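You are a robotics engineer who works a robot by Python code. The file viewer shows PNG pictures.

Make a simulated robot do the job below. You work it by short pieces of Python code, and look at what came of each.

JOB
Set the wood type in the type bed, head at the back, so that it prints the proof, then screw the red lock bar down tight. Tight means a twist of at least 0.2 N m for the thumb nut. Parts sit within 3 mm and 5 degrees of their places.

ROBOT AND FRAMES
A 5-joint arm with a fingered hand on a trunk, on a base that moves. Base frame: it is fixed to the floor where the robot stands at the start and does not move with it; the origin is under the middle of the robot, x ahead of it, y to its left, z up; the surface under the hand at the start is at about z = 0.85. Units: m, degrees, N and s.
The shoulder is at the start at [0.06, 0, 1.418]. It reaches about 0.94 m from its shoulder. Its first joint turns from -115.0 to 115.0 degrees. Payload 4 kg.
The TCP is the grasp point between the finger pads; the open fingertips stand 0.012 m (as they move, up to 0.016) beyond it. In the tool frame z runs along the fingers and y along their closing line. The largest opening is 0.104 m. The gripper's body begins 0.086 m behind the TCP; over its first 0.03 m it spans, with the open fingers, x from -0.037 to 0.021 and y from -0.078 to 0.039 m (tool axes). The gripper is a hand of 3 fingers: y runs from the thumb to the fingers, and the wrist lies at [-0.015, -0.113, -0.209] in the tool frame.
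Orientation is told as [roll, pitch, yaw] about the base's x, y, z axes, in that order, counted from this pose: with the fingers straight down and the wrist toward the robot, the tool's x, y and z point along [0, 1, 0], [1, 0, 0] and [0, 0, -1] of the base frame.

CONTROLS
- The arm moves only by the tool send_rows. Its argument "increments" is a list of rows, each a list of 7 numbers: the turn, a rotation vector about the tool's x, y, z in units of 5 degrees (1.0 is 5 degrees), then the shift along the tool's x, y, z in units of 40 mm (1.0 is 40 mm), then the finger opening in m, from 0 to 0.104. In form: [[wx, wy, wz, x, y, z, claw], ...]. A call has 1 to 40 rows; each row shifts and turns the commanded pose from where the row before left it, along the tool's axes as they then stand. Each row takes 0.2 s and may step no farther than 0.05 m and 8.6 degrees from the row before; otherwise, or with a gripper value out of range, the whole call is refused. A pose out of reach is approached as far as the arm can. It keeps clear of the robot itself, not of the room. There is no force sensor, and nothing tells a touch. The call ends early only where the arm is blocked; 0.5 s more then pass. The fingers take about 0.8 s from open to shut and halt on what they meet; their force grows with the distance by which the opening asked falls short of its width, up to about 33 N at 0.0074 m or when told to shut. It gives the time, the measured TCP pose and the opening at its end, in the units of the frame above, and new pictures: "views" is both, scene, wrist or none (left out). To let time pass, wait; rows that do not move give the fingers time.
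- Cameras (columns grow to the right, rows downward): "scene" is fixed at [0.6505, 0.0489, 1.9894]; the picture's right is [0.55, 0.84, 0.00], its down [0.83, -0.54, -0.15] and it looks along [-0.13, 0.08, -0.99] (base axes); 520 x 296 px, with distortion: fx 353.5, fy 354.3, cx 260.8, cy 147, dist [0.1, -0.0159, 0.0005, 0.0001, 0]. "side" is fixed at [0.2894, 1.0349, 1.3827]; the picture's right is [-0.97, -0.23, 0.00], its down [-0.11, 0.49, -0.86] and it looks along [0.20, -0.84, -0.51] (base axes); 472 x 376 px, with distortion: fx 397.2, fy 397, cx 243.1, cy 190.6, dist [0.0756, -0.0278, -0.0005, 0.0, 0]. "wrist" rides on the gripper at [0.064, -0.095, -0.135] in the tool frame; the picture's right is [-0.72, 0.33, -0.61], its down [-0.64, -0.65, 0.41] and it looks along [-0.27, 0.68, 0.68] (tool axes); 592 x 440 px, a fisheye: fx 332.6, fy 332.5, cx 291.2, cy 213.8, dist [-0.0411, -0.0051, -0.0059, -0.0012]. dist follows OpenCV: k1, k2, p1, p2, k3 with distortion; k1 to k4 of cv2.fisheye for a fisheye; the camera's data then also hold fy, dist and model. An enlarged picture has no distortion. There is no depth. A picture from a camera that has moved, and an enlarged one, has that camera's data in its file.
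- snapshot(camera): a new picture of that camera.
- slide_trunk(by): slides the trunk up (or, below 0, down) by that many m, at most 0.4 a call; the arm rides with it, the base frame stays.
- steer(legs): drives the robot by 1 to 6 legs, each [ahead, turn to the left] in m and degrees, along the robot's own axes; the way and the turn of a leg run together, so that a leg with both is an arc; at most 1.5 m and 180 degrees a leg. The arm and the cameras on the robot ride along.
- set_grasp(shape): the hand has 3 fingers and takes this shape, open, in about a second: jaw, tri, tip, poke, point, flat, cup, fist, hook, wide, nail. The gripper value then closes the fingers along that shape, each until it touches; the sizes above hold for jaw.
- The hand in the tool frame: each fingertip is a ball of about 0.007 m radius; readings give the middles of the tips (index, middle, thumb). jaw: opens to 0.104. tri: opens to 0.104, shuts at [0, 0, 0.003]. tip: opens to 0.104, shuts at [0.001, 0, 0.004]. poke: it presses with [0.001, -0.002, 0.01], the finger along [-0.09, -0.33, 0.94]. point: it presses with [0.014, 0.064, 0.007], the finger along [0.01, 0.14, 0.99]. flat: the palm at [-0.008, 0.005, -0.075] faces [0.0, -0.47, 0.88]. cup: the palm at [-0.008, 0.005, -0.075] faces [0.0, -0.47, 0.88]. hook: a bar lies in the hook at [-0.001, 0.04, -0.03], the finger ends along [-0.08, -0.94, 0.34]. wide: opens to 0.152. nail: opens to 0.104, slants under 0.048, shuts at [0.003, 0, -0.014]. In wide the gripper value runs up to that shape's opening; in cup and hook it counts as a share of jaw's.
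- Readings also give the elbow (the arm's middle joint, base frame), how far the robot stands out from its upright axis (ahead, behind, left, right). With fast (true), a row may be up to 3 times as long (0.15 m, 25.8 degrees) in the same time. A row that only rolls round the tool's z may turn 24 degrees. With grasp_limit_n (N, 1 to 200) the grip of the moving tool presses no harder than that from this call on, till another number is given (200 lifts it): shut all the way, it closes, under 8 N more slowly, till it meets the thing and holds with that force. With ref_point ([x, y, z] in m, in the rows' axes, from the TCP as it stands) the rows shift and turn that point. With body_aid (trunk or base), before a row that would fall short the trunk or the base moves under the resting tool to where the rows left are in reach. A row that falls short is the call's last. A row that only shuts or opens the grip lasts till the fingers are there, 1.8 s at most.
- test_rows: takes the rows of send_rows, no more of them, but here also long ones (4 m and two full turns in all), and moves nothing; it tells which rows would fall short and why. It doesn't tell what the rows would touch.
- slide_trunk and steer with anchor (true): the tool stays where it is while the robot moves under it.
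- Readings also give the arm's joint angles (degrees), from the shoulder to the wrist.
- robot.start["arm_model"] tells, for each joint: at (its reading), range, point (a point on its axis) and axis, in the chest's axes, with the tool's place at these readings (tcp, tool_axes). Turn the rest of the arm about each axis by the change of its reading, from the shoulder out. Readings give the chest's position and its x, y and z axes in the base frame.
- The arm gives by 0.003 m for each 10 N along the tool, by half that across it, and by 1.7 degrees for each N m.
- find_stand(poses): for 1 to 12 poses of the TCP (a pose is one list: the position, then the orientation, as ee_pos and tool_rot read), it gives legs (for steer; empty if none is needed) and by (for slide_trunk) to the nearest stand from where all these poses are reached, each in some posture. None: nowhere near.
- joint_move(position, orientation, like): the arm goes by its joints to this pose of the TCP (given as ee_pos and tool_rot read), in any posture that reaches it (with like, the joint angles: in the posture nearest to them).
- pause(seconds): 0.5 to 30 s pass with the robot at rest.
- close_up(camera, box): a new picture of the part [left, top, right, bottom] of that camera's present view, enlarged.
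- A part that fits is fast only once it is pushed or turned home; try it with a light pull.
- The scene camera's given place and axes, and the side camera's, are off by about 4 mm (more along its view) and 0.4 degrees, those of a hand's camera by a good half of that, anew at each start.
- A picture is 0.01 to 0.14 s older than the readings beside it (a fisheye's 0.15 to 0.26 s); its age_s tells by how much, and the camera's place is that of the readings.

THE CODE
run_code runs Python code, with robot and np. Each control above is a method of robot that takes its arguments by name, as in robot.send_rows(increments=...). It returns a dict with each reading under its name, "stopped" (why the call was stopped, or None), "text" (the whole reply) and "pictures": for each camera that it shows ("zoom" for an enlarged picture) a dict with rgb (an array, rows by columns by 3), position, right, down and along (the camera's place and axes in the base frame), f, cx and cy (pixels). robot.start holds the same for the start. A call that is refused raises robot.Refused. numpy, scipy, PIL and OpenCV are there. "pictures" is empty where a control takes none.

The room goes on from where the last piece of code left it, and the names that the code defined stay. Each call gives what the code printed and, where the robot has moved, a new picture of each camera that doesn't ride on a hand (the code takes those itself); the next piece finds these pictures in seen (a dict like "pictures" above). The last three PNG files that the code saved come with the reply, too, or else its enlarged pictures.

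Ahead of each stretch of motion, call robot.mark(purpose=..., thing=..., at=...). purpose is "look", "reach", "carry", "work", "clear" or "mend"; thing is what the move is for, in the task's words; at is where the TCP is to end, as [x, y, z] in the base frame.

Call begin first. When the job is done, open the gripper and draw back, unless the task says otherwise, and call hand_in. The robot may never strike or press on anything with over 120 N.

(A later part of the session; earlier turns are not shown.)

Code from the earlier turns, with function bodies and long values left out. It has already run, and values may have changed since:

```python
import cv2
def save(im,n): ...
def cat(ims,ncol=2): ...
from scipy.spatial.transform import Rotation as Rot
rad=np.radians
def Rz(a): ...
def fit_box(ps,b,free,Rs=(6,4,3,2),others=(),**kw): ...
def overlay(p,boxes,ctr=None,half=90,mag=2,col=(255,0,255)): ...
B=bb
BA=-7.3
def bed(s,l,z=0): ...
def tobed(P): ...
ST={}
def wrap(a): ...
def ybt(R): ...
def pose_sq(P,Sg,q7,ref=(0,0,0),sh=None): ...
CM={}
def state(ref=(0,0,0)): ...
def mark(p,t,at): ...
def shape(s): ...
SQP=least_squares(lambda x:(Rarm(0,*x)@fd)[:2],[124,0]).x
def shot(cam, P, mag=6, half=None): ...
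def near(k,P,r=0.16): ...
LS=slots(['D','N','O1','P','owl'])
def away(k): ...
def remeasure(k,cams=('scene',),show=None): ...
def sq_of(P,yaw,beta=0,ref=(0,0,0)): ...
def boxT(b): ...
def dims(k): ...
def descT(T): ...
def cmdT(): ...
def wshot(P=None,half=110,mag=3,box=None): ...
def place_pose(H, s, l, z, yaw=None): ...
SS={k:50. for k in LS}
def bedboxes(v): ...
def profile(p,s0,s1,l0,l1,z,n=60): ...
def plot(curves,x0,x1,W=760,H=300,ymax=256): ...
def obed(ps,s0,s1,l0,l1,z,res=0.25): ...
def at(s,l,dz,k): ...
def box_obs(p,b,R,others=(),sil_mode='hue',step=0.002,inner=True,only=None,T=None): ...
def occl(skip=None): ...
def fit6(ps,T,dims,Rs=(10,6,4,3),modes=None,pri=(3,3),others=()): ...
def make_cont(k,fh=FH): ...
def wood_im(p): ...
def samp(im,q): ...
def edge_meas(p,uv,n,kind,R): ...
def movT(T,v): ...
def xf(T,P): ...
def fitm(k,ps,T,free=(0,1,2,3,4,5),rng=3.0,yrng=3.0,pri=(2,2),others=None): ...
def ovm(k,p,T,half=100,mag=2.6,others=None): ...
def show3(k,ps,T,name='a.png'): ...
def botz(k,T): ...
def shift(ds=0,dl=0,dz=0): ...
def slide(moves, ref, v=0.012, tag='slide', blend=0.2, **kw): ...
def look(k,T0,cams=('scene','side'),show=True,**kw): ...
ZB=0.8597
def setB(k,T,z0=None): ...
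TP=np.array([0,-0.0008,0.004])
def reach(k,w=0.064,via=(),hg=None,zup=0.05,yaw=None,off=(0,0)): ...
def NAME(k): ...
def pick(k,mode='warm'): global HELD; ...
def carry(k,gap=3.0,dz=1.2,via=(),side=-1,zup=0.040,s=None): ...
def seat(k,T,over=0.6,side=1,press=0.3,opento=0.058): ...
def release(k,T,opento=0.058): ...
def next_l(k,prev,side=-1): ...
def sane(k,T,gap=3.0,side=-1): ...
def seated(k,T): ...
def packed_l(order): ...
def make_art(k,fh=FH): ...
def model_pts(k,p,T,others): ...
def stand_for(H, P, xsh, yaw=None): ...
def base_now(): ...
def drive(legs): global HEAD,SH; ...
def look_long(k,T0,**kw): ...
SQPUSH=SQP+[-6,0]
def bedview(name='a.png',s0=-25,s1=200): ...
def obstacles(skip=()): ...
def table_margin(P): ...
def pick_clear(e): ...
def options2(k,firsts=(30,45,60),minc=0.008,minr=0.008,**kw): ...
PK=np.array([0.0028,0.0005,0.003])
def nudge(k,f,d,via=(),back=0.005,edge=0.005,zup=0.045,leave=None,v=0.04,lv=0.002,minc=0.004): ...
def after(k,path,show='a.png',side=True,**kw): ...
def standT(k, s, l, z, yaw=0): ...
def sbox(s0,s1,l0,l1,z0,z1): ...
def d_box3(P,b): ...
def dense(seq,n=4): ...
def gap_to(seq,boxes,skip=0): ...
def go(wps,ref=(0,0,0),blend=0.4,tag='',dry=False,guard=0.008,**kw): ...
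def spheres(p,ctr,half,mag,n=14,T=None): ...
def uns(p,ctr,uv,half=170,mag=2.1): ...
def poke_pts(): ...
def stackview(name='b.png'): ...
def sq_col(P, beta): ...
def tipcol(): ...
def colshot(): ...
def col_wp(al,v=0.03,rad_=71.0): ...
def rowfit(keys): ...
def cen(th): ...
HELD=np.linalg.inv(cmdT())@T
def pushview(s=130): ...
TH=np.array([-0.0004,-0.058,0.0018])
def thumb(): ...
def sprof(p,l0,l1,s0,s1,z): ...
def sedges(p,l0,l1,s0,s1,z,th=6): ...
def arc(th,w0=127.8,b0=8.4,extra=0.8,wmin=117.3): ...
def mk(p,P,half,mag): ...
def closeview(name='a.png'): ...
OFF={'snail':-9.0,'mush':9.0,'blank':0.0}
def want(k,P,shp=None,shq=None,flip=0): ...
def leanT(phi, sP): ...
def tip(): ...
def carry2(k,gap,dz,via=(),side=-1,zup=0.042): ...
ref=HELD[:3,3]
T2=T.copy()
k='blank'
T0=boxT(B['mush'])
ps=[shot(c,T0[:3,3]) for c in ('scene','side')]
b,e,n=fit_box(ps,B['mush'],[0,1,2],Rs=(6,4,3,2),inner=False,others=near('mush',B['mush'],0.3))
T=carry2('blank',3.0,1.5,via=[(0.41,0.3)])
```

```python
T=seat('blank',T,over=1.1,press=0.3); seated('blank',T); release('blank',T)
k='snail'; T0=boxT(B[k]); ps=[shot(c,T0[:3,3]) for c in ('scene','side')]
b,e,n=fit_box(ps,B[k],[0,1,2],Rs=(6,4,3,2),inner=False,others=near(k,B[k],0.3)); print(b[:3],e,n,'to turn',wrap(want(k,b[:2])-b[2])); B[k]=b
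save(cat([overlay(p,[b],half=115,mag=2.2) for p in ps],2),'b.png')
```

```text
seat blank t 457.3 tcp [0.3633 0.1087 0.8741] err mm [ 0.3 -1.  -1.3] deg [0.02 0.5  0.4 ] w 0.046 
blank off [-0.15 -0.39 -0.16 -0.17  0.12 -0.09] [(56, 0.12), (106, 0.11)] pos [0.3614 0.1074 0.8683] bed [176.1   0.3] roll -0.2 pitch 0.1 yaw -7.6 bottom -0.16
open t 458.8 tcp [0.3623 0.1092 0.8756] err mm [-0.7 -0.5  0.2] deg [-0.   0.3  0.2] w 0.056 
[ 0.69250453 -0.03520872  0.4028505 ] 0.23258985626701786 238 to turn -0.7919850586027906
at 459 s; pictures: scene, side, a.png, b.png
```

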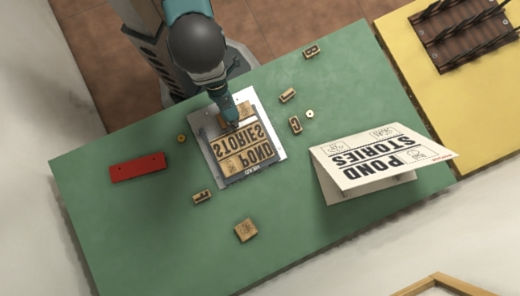

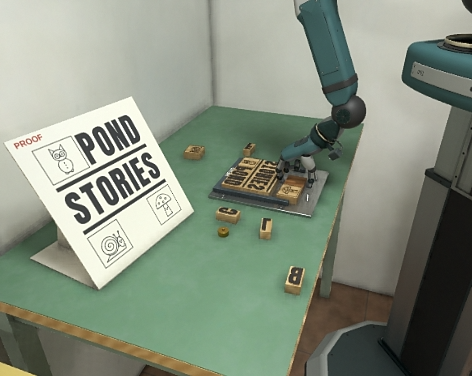

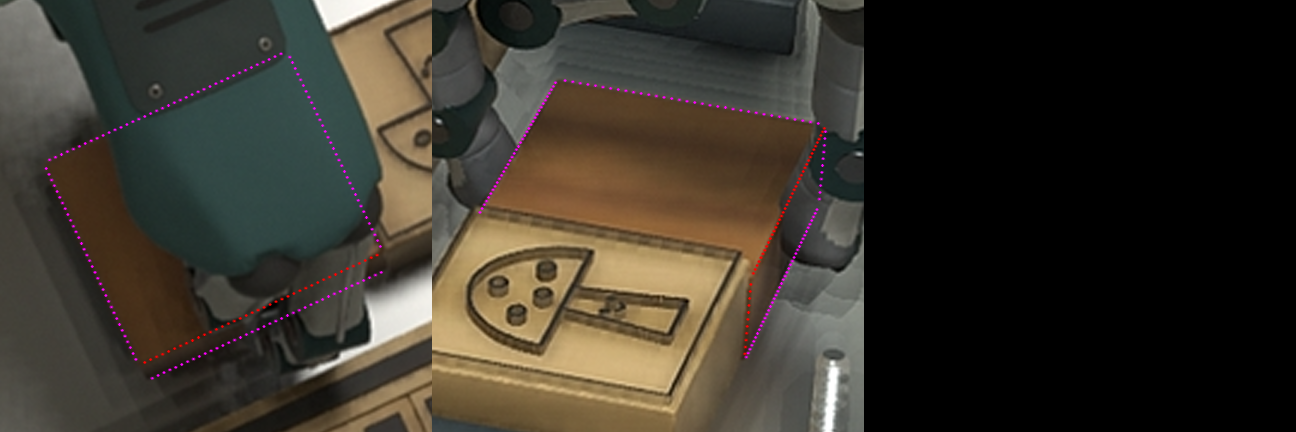

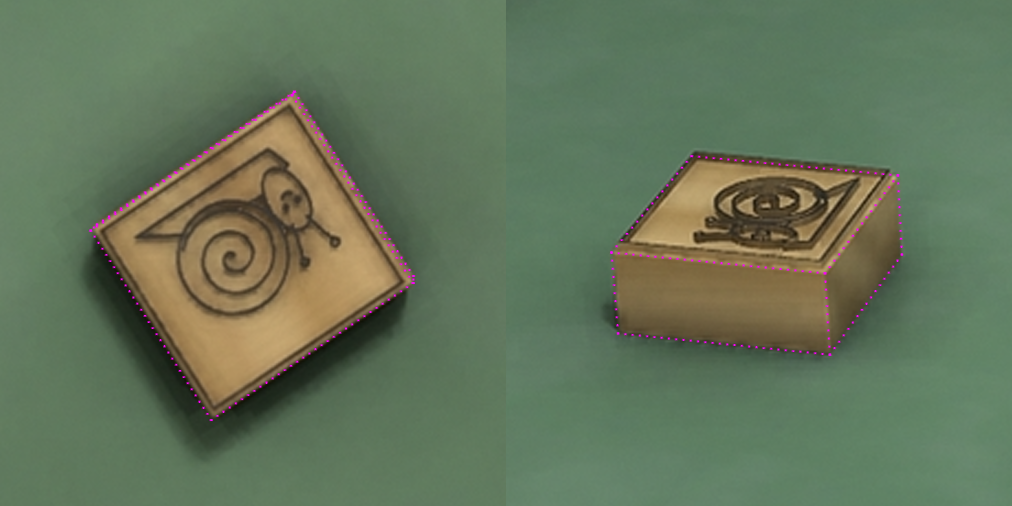

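```python
reach('snail',off=(0,OFF['snail']))
T0=boxT(B['blank']); ps=[shot(c,T0[:3,3]) for c in ('side',)]
Tb,v_,e=fitm('blank',ps,T0,free=(0,1,5),rng=1,yrng=0); print('blank',tobed(Tb[:3,3]),v_,e)
LS['snail']=-58.3; GF=12
pick('snail'); T=carry2('snail',2.8,15.0)
print(thumb(),tip())
```

```text
at snail t 462.5 tcp [ 0.6955 -0.0422  0.8638] err mm [ 2.1  0.8 -4.1] deg [ 0.21  0.   -0.1 ] w 0.0661 
blank [176.54030479   0.54704161] [-0.39315222  0.28704935  0.          0.          0.          0.25945998] [(124, 0.1)]
grip snail t 463.8 tcp [ 0.6957 -0.0421  0.864 ] err mm [ 2.3  0.9 -3.9] deg [ 0.21  0.   -0.1 ] w 0.0465 
gripped [ 3.55 -1.    0.    0.    0.    0.36] [(129, 0.19)] tips [[-0.0001, 0.0286, 0.0036], [0.0004, -0.0341, 0.0022]]
roll at place 0.7
carry snail t 467.4 tcp [0.3505 0.0386 0.8892] err mm [ 0.7 -1.5 -1.7] deg [-0.07  0.11  0.2 ] w 0.0449 
snail off [-4.23  0.6   1.81 -3.67 -0.11  0.15] [(68, 0.18), (146, 0.12)] pos [0.3493 0.0477 0.8869] bed [180.2 -60.5] roll -3.0 pitch -0.1 yaw -7.4 bottom 16.81
[209.7 -69.8  25.6] [149.3 -70.5  26. ]
at 467 s; pictures: scene, side, b.png, a.png
```

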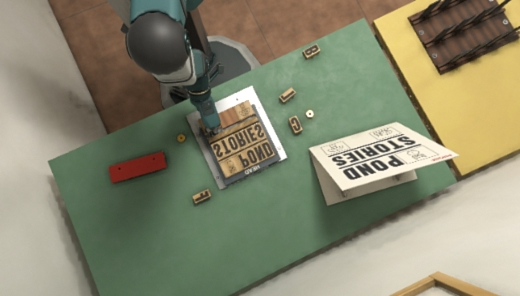

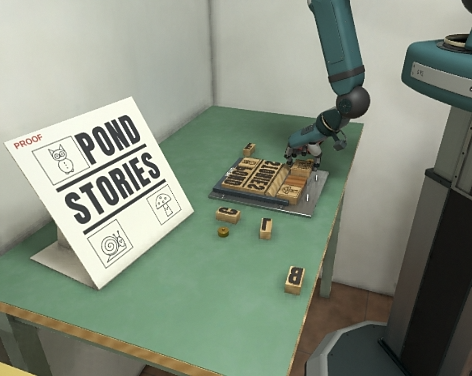

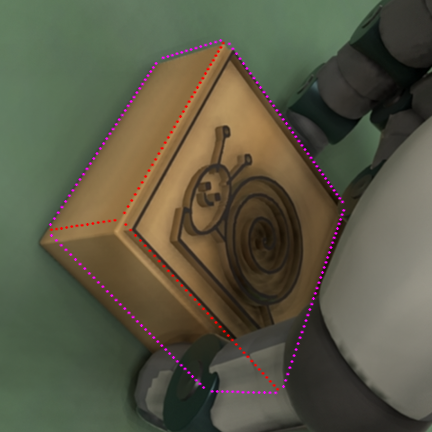

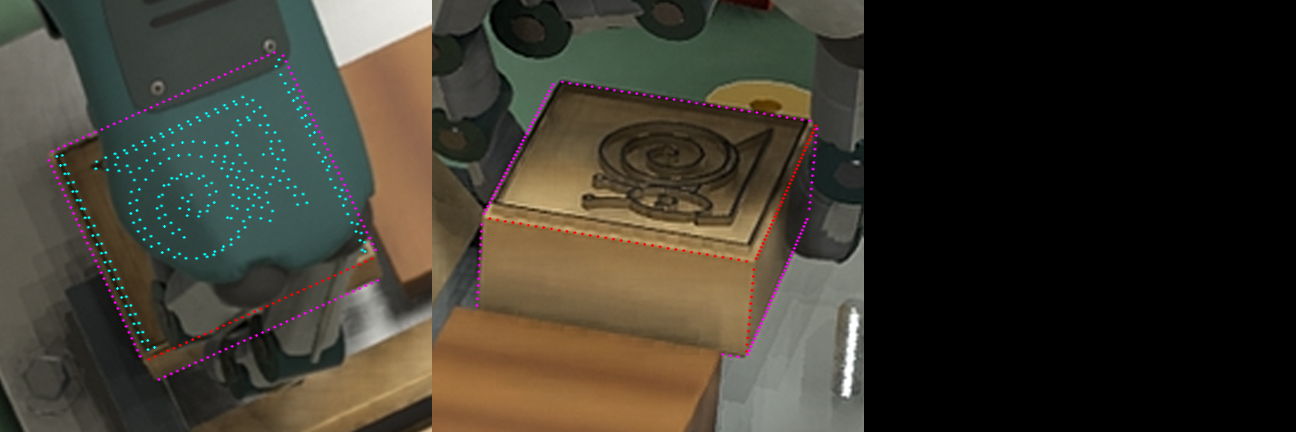

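```python
w=wshot(T[:3,3]); sd=shot('side',T[:3,3]); sc=shot('scene',T[:3,3])
def withroll(T,r):
    T2=T.copy(); piv=xf(T,np.array([[0,0.0283,0.0104]]))[0]; Rr=Rot.from_rotvec(T[:3,0]*rad(r)).as_matrix(); T2[:3,:3]=Rr@T[:3,:3]; T2[:3,3]=piv+Rr@(T[:3,3]-piv); return T2
Tw,vw,ew=fitm('snail',[w],T,free=(0,1,2,3,5),rng=2,yrng=0,pri=(3,5)); print(descT(Tw),vw.round(2),ew)
save(cat([ovm('snail',w,Tw,230,1.5),ovm('snail',sd,T,70,4.9),ovm('snail',sd,withroll(T,3),70,4.9)],3),'a.png')
```

```text
pos [0.3492 0.0491 0.8885] bed [180.5 -59.1] roll -2.5 pitch -0.1 yaw -7.5 [-0.28  1.34  1.62  0.48  0.   -0.08] [(161, 0.2)]
at 467 s; pictures: none, as the robot has not moved
```

```python
save(cat([ovm('snail',sd,T,80,4.9),ovm('snail',sd,withroll(T,3),80,4.9)],2),'a.png'); save(ovm('snail',w,Tw,230,1.7),'b.png')
```

```text
at 467 s; pictures: a.png, b.png
```

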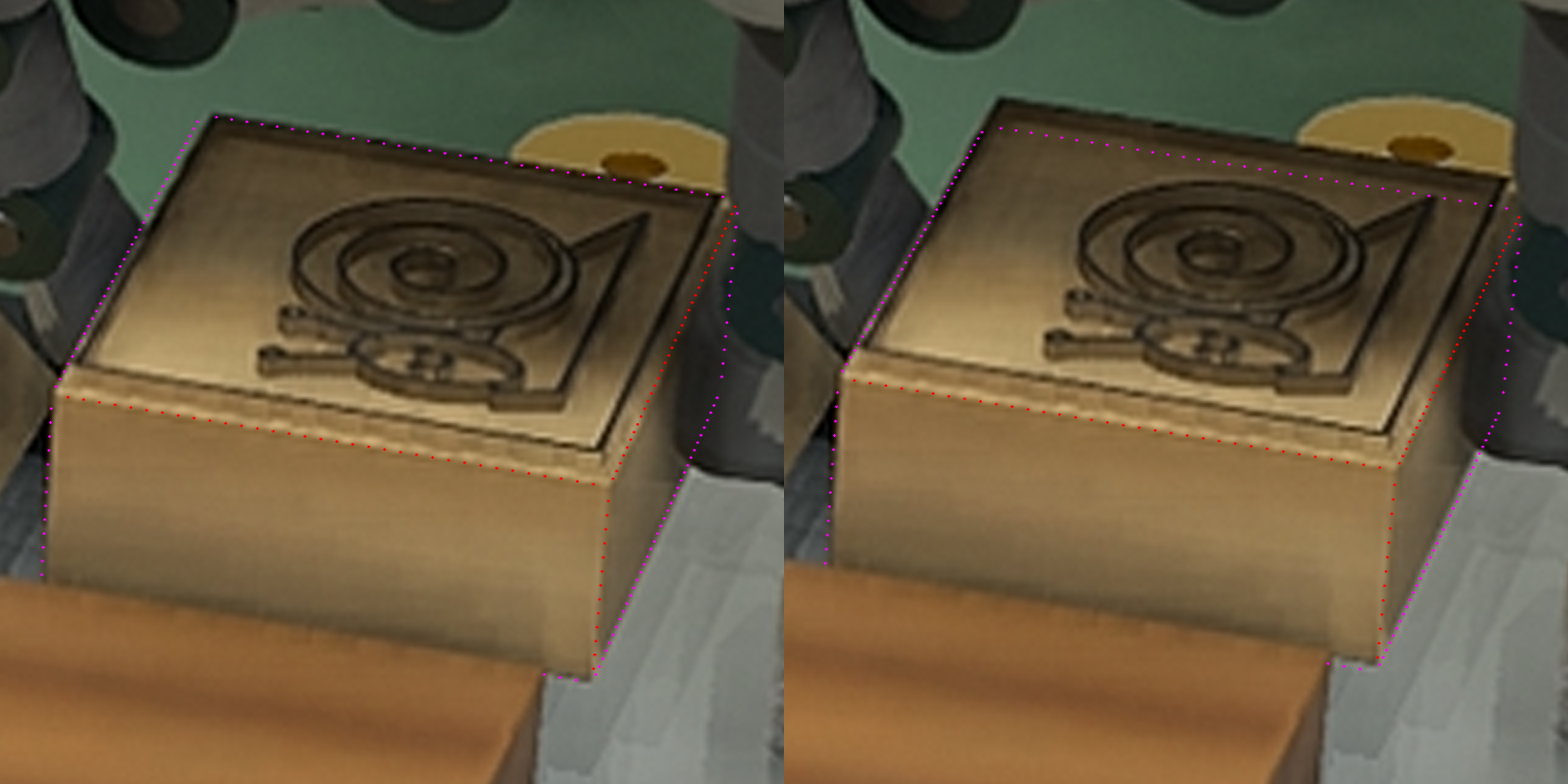

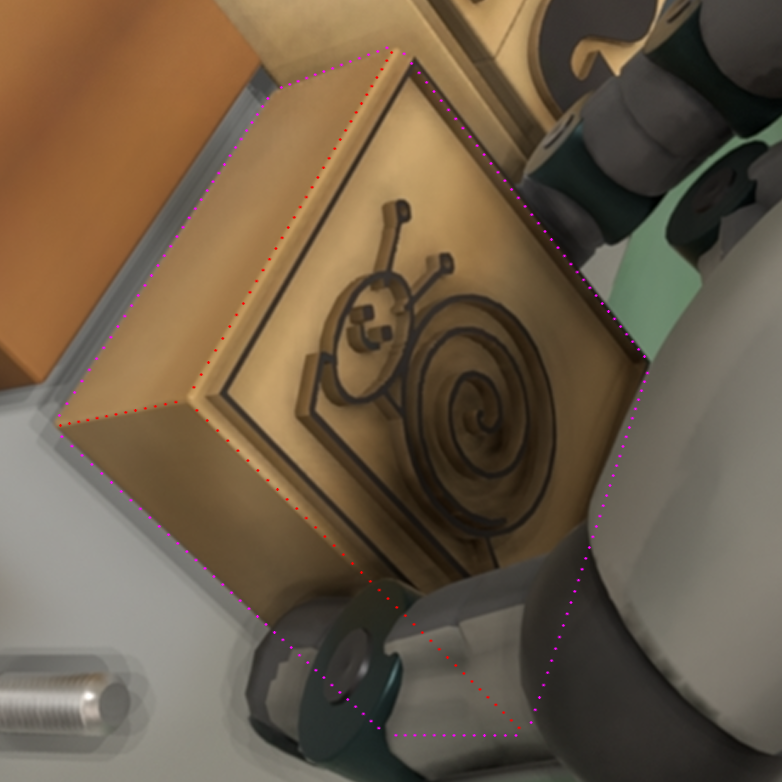

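```python
ref=HELD[:3,3]
slide([(-3.2,0.5,-2.2),(0,3.2,-0.3),(0,0,-8)],ref,tag='snail in',v=0.014)
T0=withroll(T,1); T0[:3,3]+=shift(-3.2,2.6,-10.5)
T=look('snail',T0,rng=1,yrng=0,pri=(1.5,2))
w=wshot(T[:3,3]); save(ovm('snail',w,T,260,1.4),'b.png')
```

```text
snail in t 469.1 tcp [0.3568 0.0422 0.8793] err mm [ 3.4 -1.1 -1.1] deg [ 0.27  0.26 -0.  ] w 0.0445 
snail off [ 0.64 -0.5   1.08  0.66  0.14  0.3 ] [(54, 0.14), (139, 0.13)] pos [0.3534 0.0494 0.877 ] bed [176.4 -58.2] roll -1.3 pitch 0.0 yaw -7.1 bottom 6.91
at 469 s; pictures: scene, side, a.png, b.png
```

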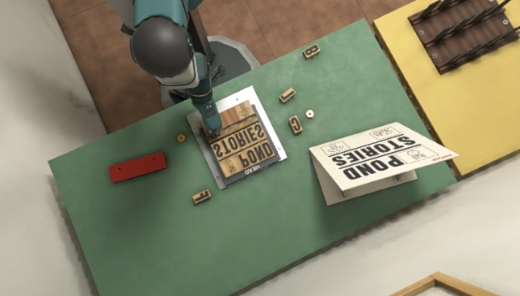

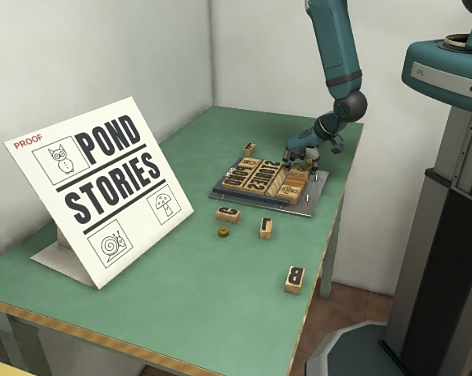

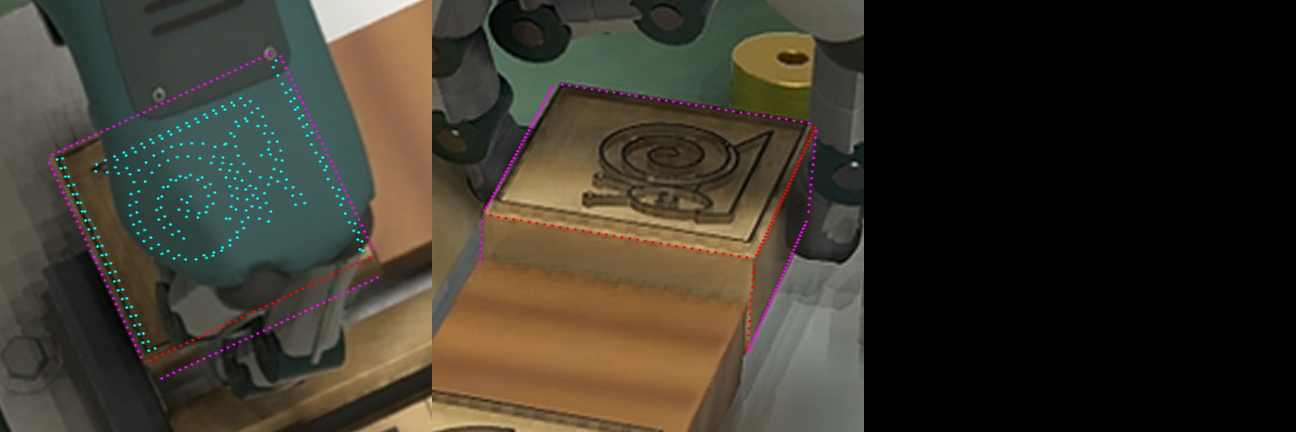

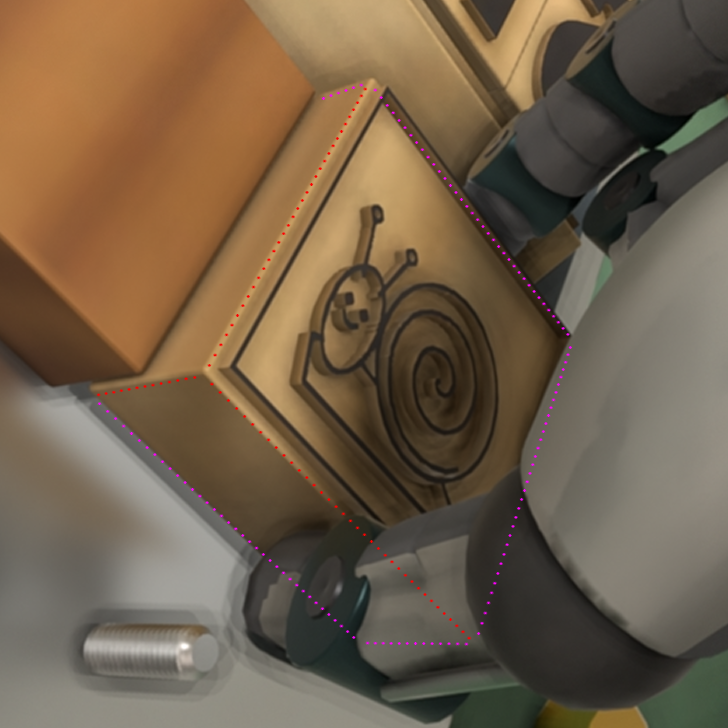

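```python
slide([(0,-0.4,-6.6)],ref,tag='seat snail',v=0.014)
T2=T.copy(); T2[:3,3]=bed(176.4,-58.3,ZB+dims('snail')[2]/2); T2[:3,:3]=Rz(BA)
T=look('snail',T2,rng=1,yrng=0,pri=(1,1)); print(thumb(),tip())
assert botz('snail',T)<1.5
release('snail',T)
```

```text
seat snail t 470.1 tcp [0.3549 0.0433 0.8739] err mm [1.5 0.4 0.1] deg [ 0.31  0.15 -0.  ] w 0.0445 
snail off [ 0.25 -0.42  1.93  1.62 -0.22  0.36] [(61, 0.19), (128, 0.14)] pos [0.3536 0.0489 0.872 ] bed [176.1 -58.7] roll 1.6 pitch -0.2 yaw -7.2 bottom 1.93
[207.3 -65.5  11.6] [146.  -66.3  10.1]
Traceback (most recent call last):
  File "code164", line 4, in <module>
    assert botz('snail',T)<1.5
           ^^^^^^^^^^^^^^^^^^^
AssertionError
at 470 s; pictures: scene, side, a.png
```

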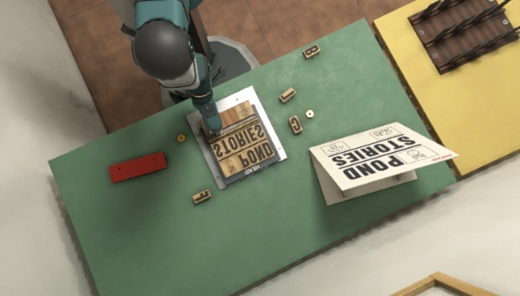

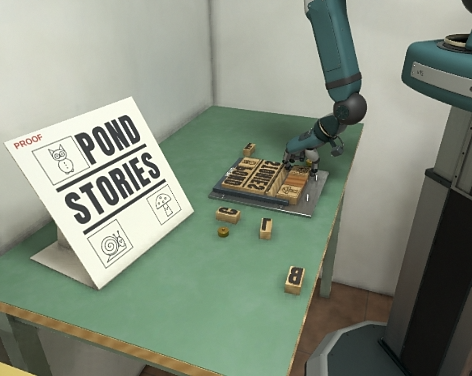

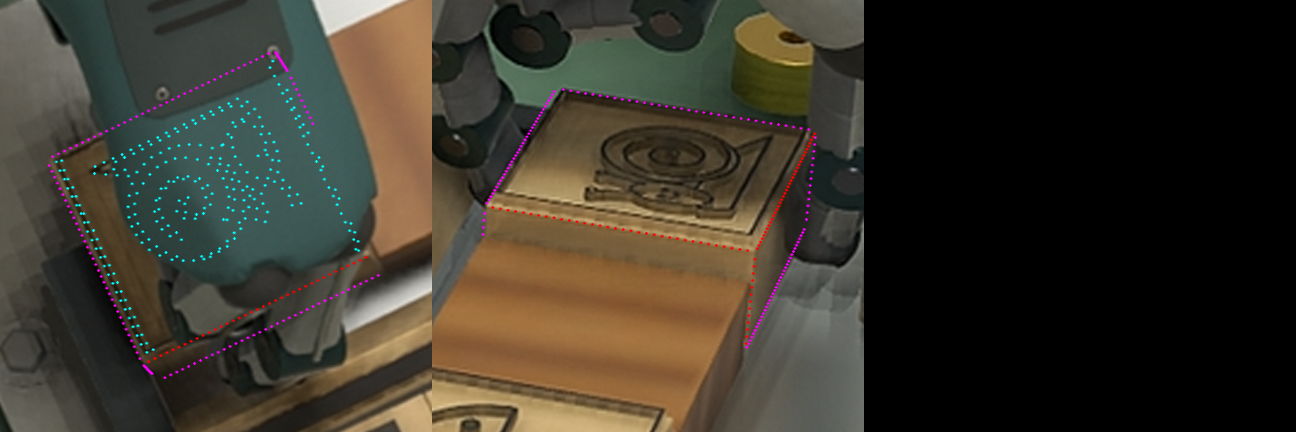

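```python
release('snail',T)
T=look('snail',T2,rng=1,yrng=0,pri=(1,1)); print(thumb(),tip())
w=wshot(T[:3,3]); save(ovm('snail',w,T,260,1.4),'b.png')
```

```text
open t 471.8 tcp [0.3524 0.0433 0.8727] err mm [-1.   0.4 -1.1] deg [ 0.42  0.24 -0.  ] w 0.0549 
snail off [-0.13  0.26  1.06 -0.07 -0.12  0.16] [(46, 0.09), (111, 0.12)] pos [0.3533 0.0496 0.8712] bed [176.5 -58. ] roll -0.1 pitch -0.1 yaw -7.4 bottom 1.06
[212.6 -66.2  11. ] [142.6 -65.8   8.4]
at 472 s; pictures: scene, side, a.png, b.png
```

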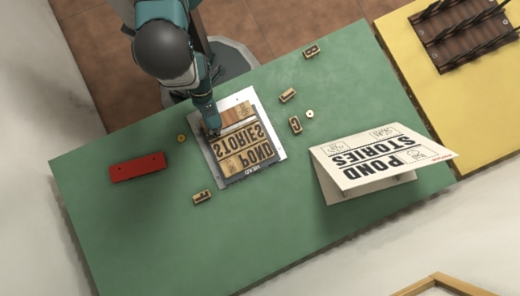

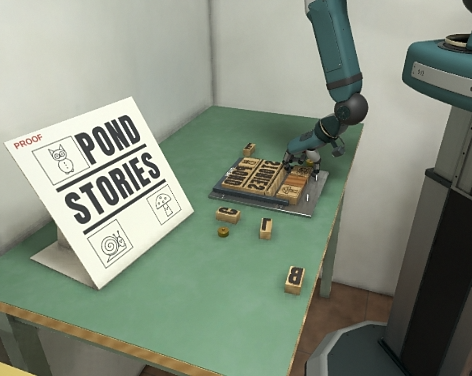

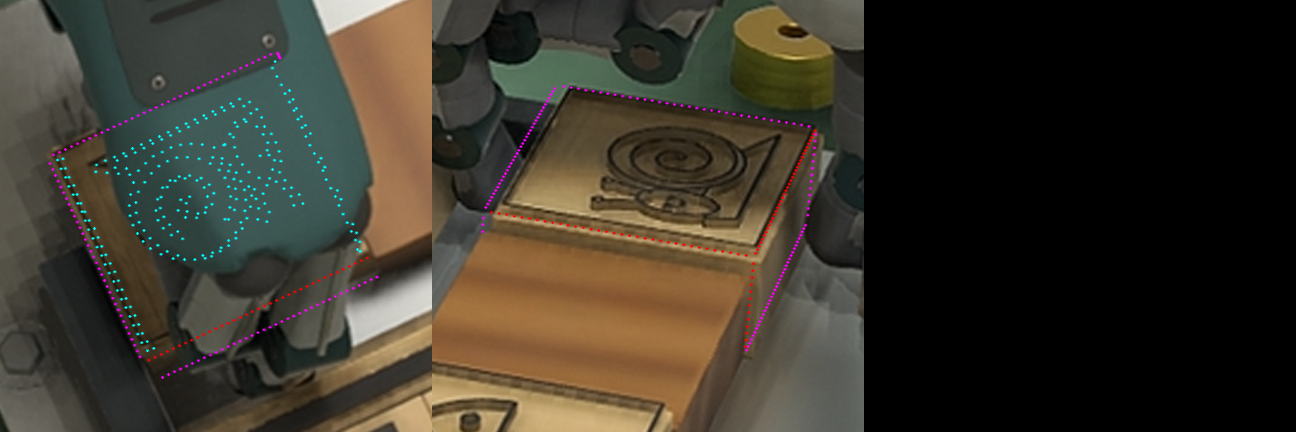

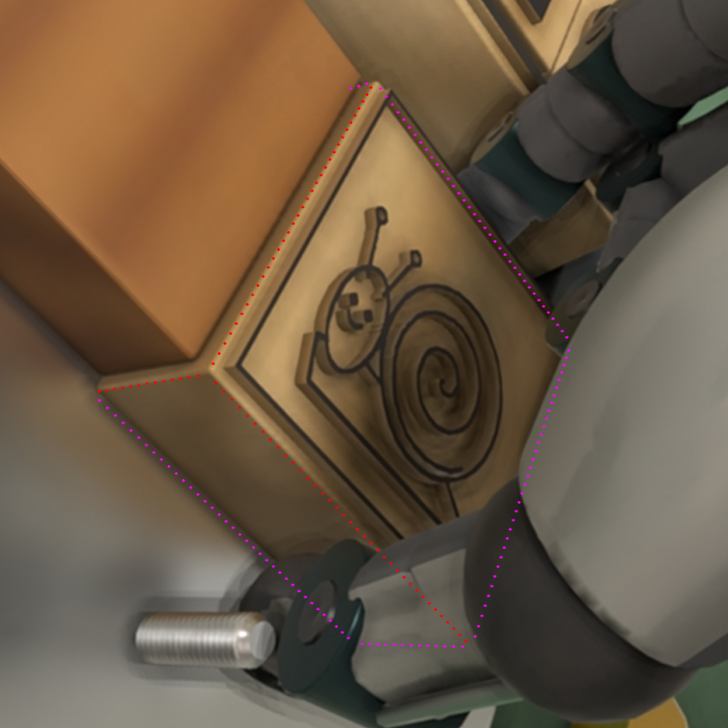

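```python
print(ST['tips'])
cur=state(TP)[:3]
mark('reach','line three, to push it home',bed(215,-42,ZB+0.0095))
go([(cur+[0,0,0.014],None,None,0.05),(cur+[0,0,0.032],None,None,0.1),(bed(200,-45,ZB+0.065),SQP,0.104,0.1)],ref=TP,tag='up')
r=shape('poke'); CM['w']=0.104
tp=np.array(r['fingertips']); assert tp[2,0]<0.02 and tp[2,1]<0.01 and tp[0,1]<0.009
sc,sd=bedview('b.png',s0=100,s1=240)
for l0,l1 in ((65,80),(20,28),(-80,-70)): print(sedges(sc,l0,l1,195,210,ZB+0.0208,th=15))
go([(bed(215.5,-42,ZB+0.035),SQPUSH,None,0.07),(bed(215.5,-42,ZB+0.0105),None,None,0.04)],ref=PK,tag='behind snail')
print(tip())
```

```text
[[ 0.0001  0.034   0.0046]
 [-0.01   -0.0041 -0.0471]
 [-0.0013 -0.036   0.0026]]
up t 474.3 tcp [0.3327 0.0649 0.9276] err mm [ 1.6 -0.8 -1.1] deg [0.08 0.39 0.32] w 0.0985 
poke t 475.9 tcp [0.333  0.0648 0.9275] err mm [ 1.9 -0.9 -1.2] deg [-0.14  0.41  0.35] w 0.0 
[[0.0023, 0.0051, 0.0046], [-0.0089, -0.003, -0.044], [0.0121, 0.0012, -0.0383]]
[(np.float64(199.55), -74), (np.float64(201.05), 142)]
[(np.float64(200.15), -15), (np.float64(201.3), 92)]
[(np.float64(196.4), -25), (np.float64(197.7), 56), (np.float64(199.85), -17), (np.float64(201.95), -26), (np.float64(206.55), 26)]
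behind snail t 478.0 tcp [0.3146 0.0702 0.8718] err mm [ 0.9  1.1 -0.6] deg [0.16 0.18 0.29] w 0.0 
[215.9 -40.9   9.6]
at 478 s; pictures: scene, side, b.png
```

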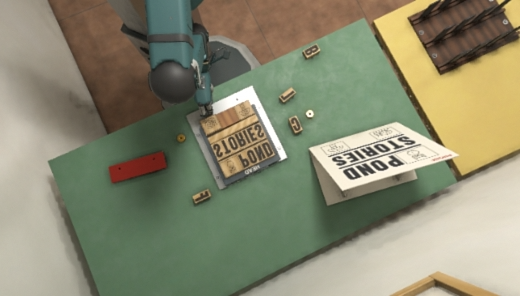

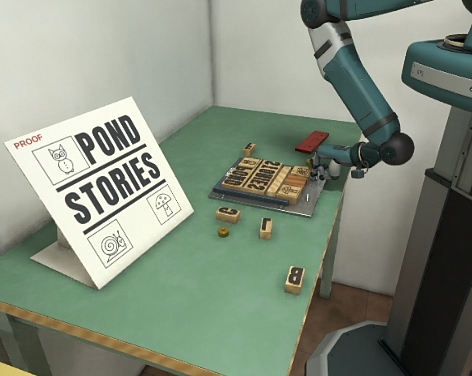

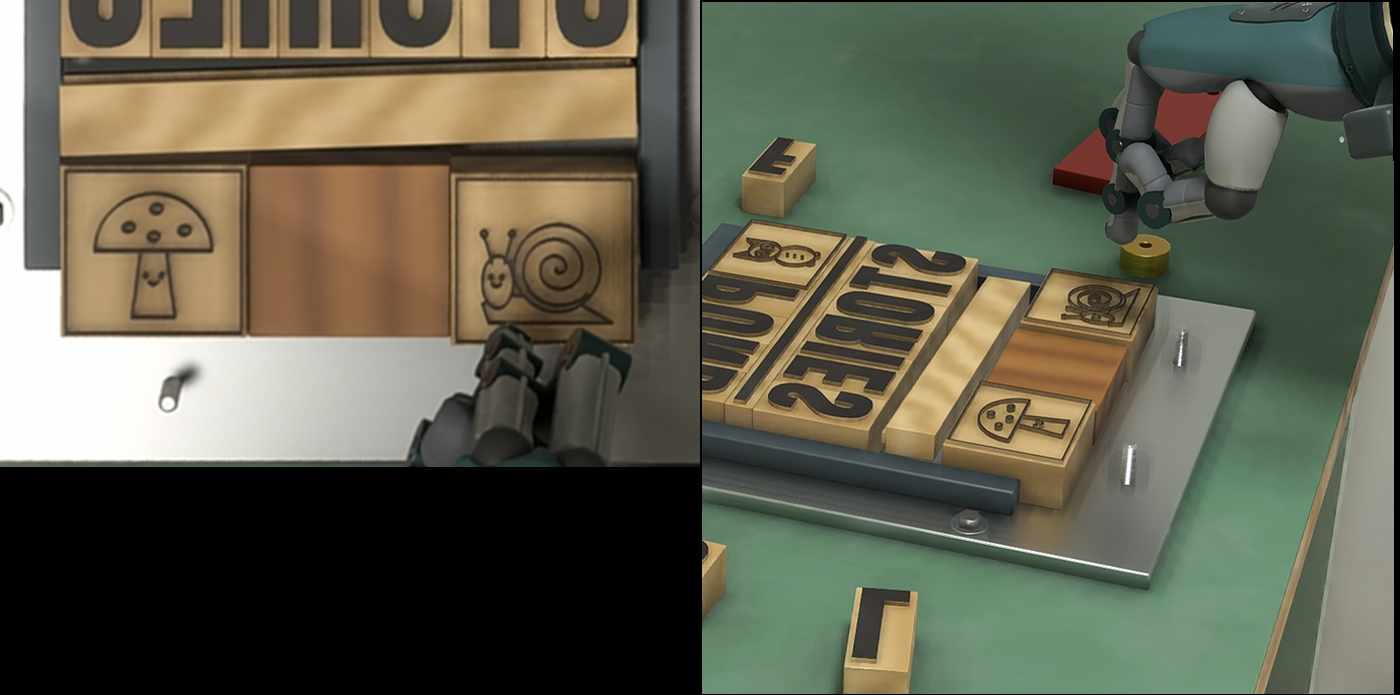

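```python
sc=shot('scene',bed(130,0,ZB+0.015),half=48); sd=shot('side',bed(130,20,ZB+0.015),half=42)
save(obed(sc,90,215,-105,105,ZB+0.0208,0.14),'a.png'); save(cv2.resize(sd['rgb'],None,fx=2.6,fy=2.6,interpolation=cv2.INTER_CUBIC),'b.png')
w=wshot(bed(130,0,ZB+0.02)); save(cv2.resize(w['rgb'],None,fx=2,fy=2,interpolation=cv2.INTER_CUBIC),'c.png')
```

```text
at 478 s; pictures: a.png, b.png, c.png
```

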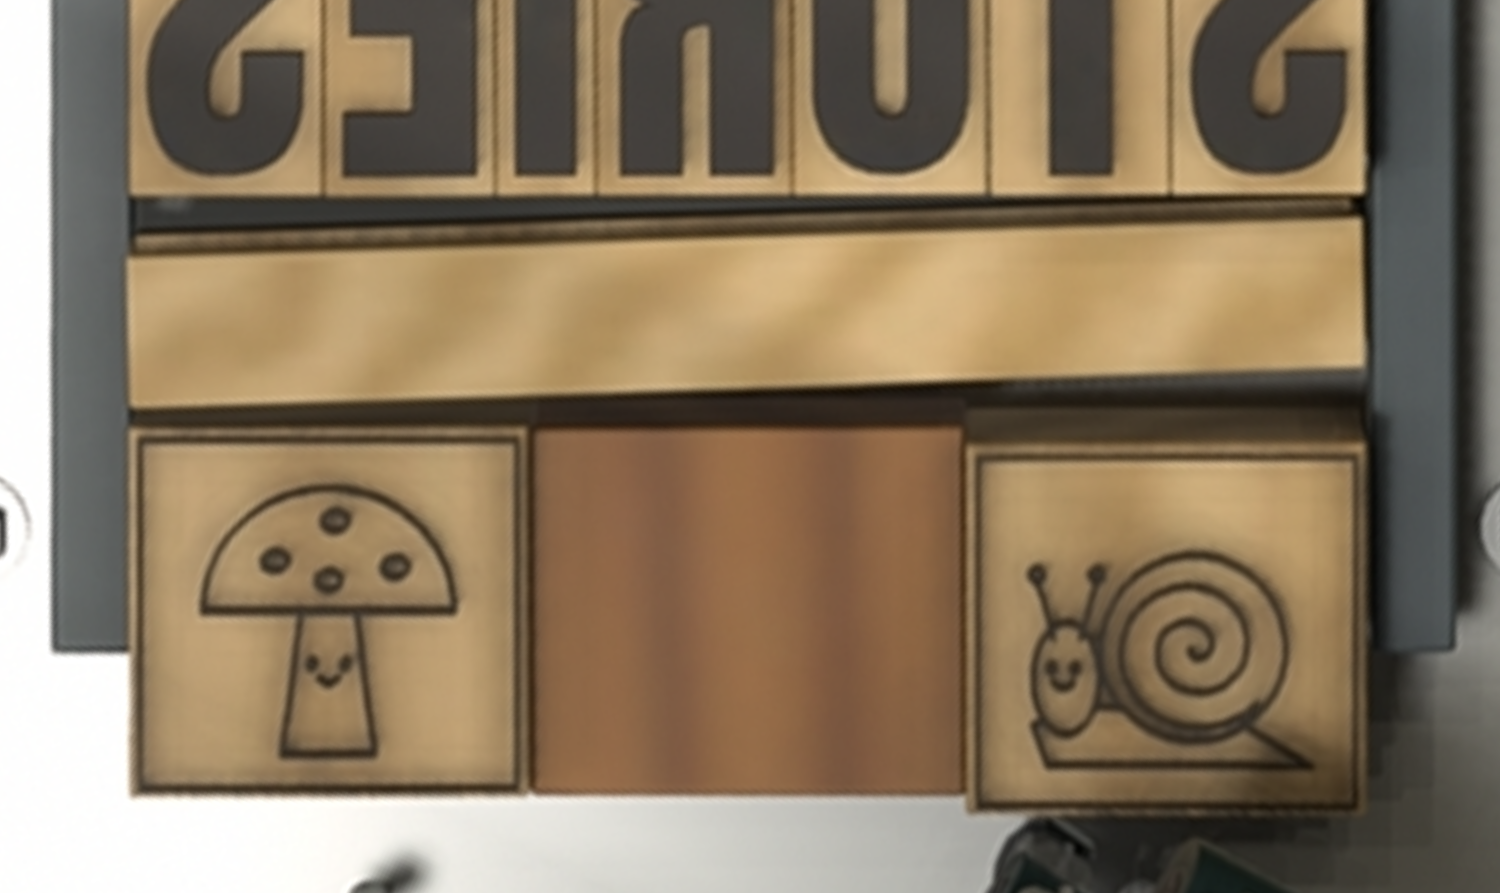

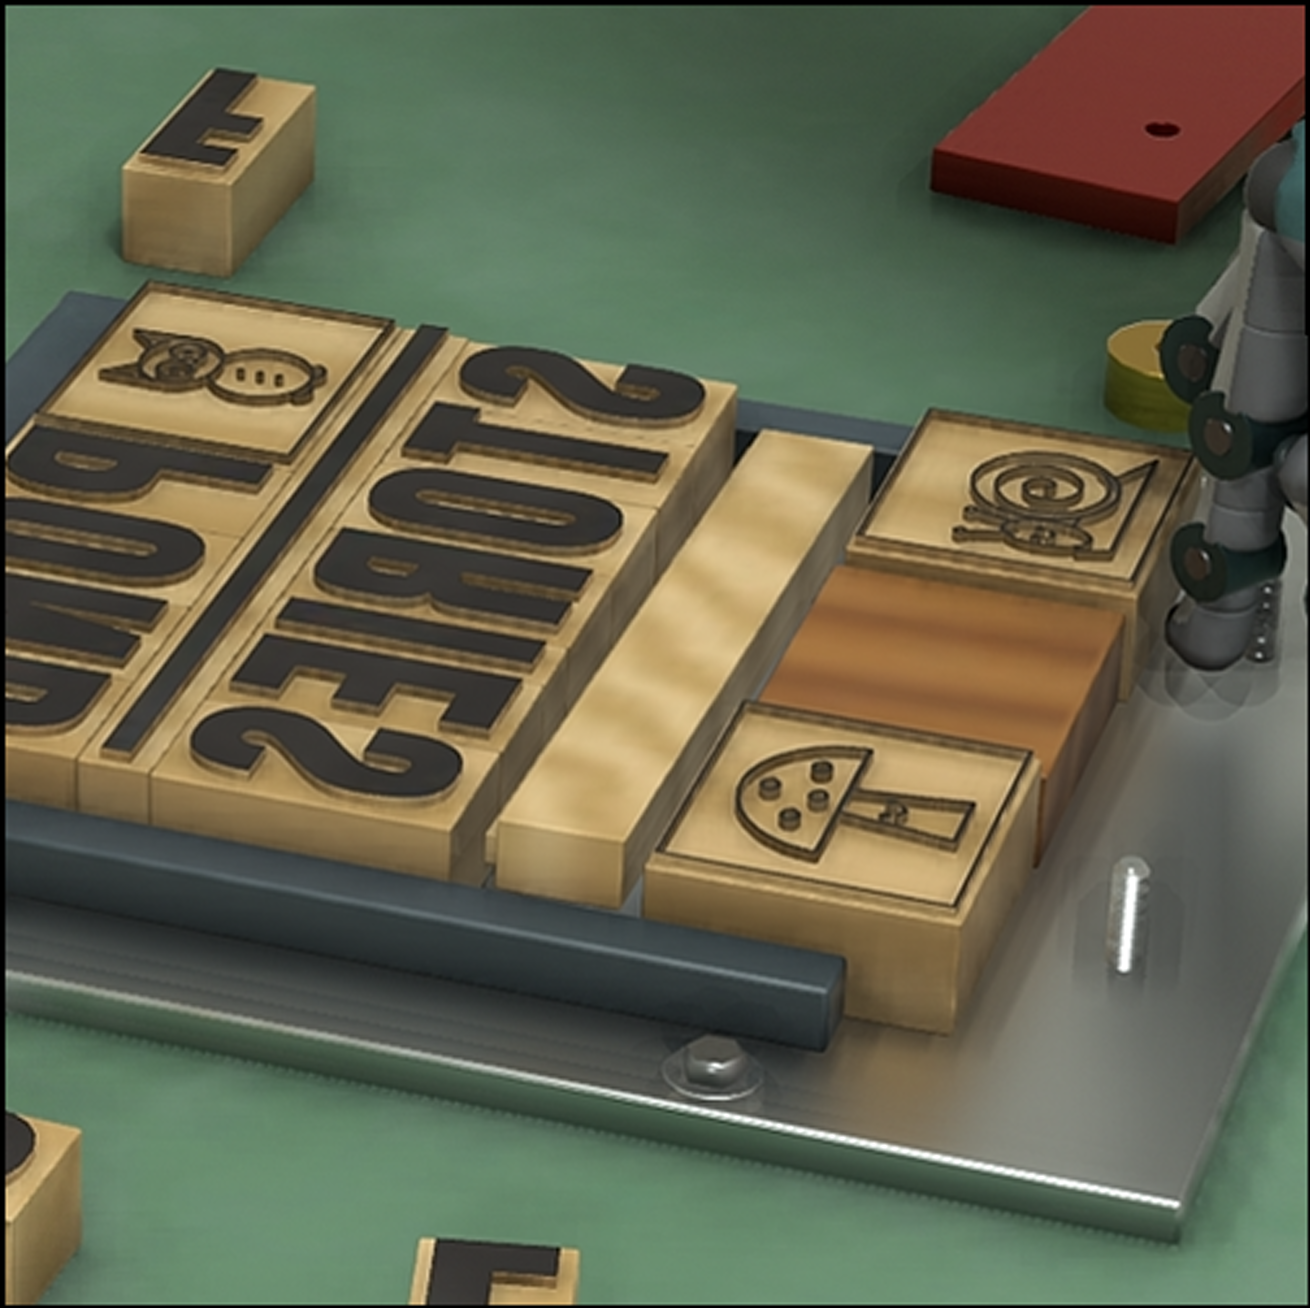

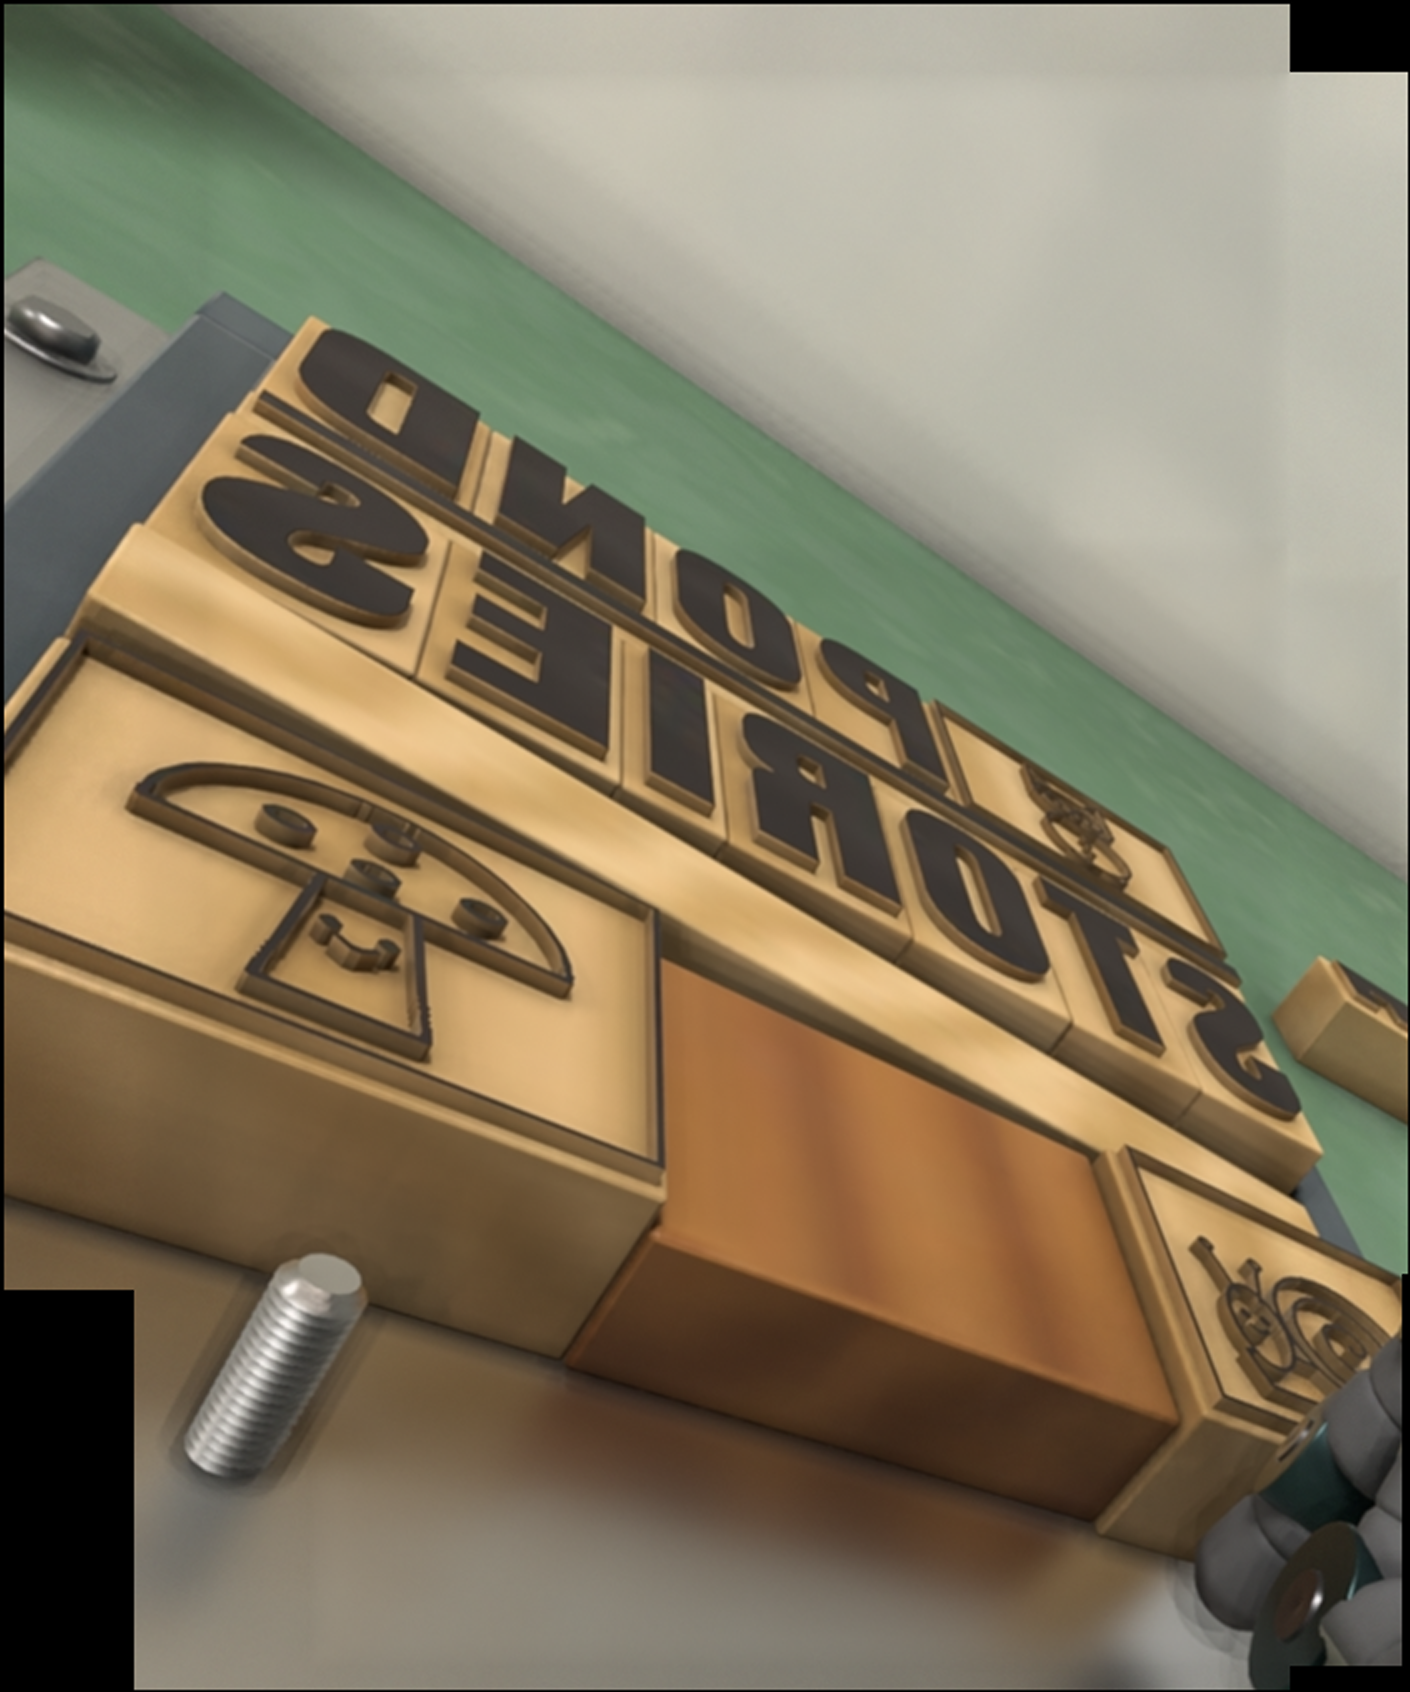

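```python
mark('mend','rule',bed(135,0,ZB+0.025))
go([(bed(217,-42,ZB+0.03),None,None,0.05),(bed(205,-20,ZB+0.062),SQP,None,0.08)],ref=PK,tag='up')
r=shape('tip'); CM['w']=0.104
IX=np.array([0.0002,0.0577,0.0022])
SQD=sq_of(bed(145,0,ZB+0.025),-14,5,IX); print(SQD,ybt(pose_sq(bed(145,0,ZB+0.025),*SQD,IX)[1]),tobed(state(IX)[:3]),state(IX)[2]-ZB)
wp=[(bed(135,1,ZB+0.055),SQD,None,0.08),(bed(134,1,ZB+0.031),None,None,0.05)]
seq=go(wp,ref=IX,dry=True)
print([round(((p+R@TH)[2]-ZB)*1000) for p,R,w_ in seq])
go(wp,ref=IX,tag='over rule')
print(tip(),thumb(),ST['tips'].round(4).tolist())
def v2(name='a.png',s=145):
    sc=shot('scene',bed(s,0,ZB+0.015),half=48); sd=shot('side',bed(s,20,ZB+0.015),half=42)
    save(cat([obed(sc,90,245,-105,105,ZB+0.0208,0.24),cv2.resize(sd['rgb'],None,fx=1.9,fy=1.9,interpolation=cv2.INTER_CUBIC)],2),name); return sc,sd
v2()
```

```text
up t 479.8 tcp [0.3273 0.0897 0.9226] err mm [-0.   0.5 -1.5] deg [0.11 0.12 0.25] w 0.0 
tip t 480.7 tcp [0.3274 0.0896 0.9225] err mm [ 0.1  0.4 -1.6] deg [0.06 0.04 0.15] w 0.0942 
[[0.0002, 0.0537, 0.0039], [-0.0088, -0.0047, -0.047], [-0.0006, -0.0557, 0.0031]]
[147.84883782  -6.37336727] (np.float64(-14.000008341508762), np.float64(5.000001984384738), np.float64(-3.3995510168221825)) [156.83448602 -44.15411969] 0.08138818621281352
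clear card/wall/camera [0.234 0.447 0.15 ] rows 10
[ 53.  61. 139. -98.  -6.] [ 60.  79. 145. -54.   6.]
[44, 47, 51, 55, 60, 62, 59, 50, 44, 42]
over rule t 483.2 tcp [0.3478 0.1144 0.8969] err mm [ 0.3 -1.5 -1. ] deg [0.05 0.19 0.11] w 0.0937 
[136.   -0.6  28.3] [249.   11.2  42.2] [[-0.0002, 0.0554, 0.0039], [-0.0088, -0.0047, -0.047], [-0.0002, -0.059, 0.0004]]
at 488 s; pictures: scene, side, a.png
```

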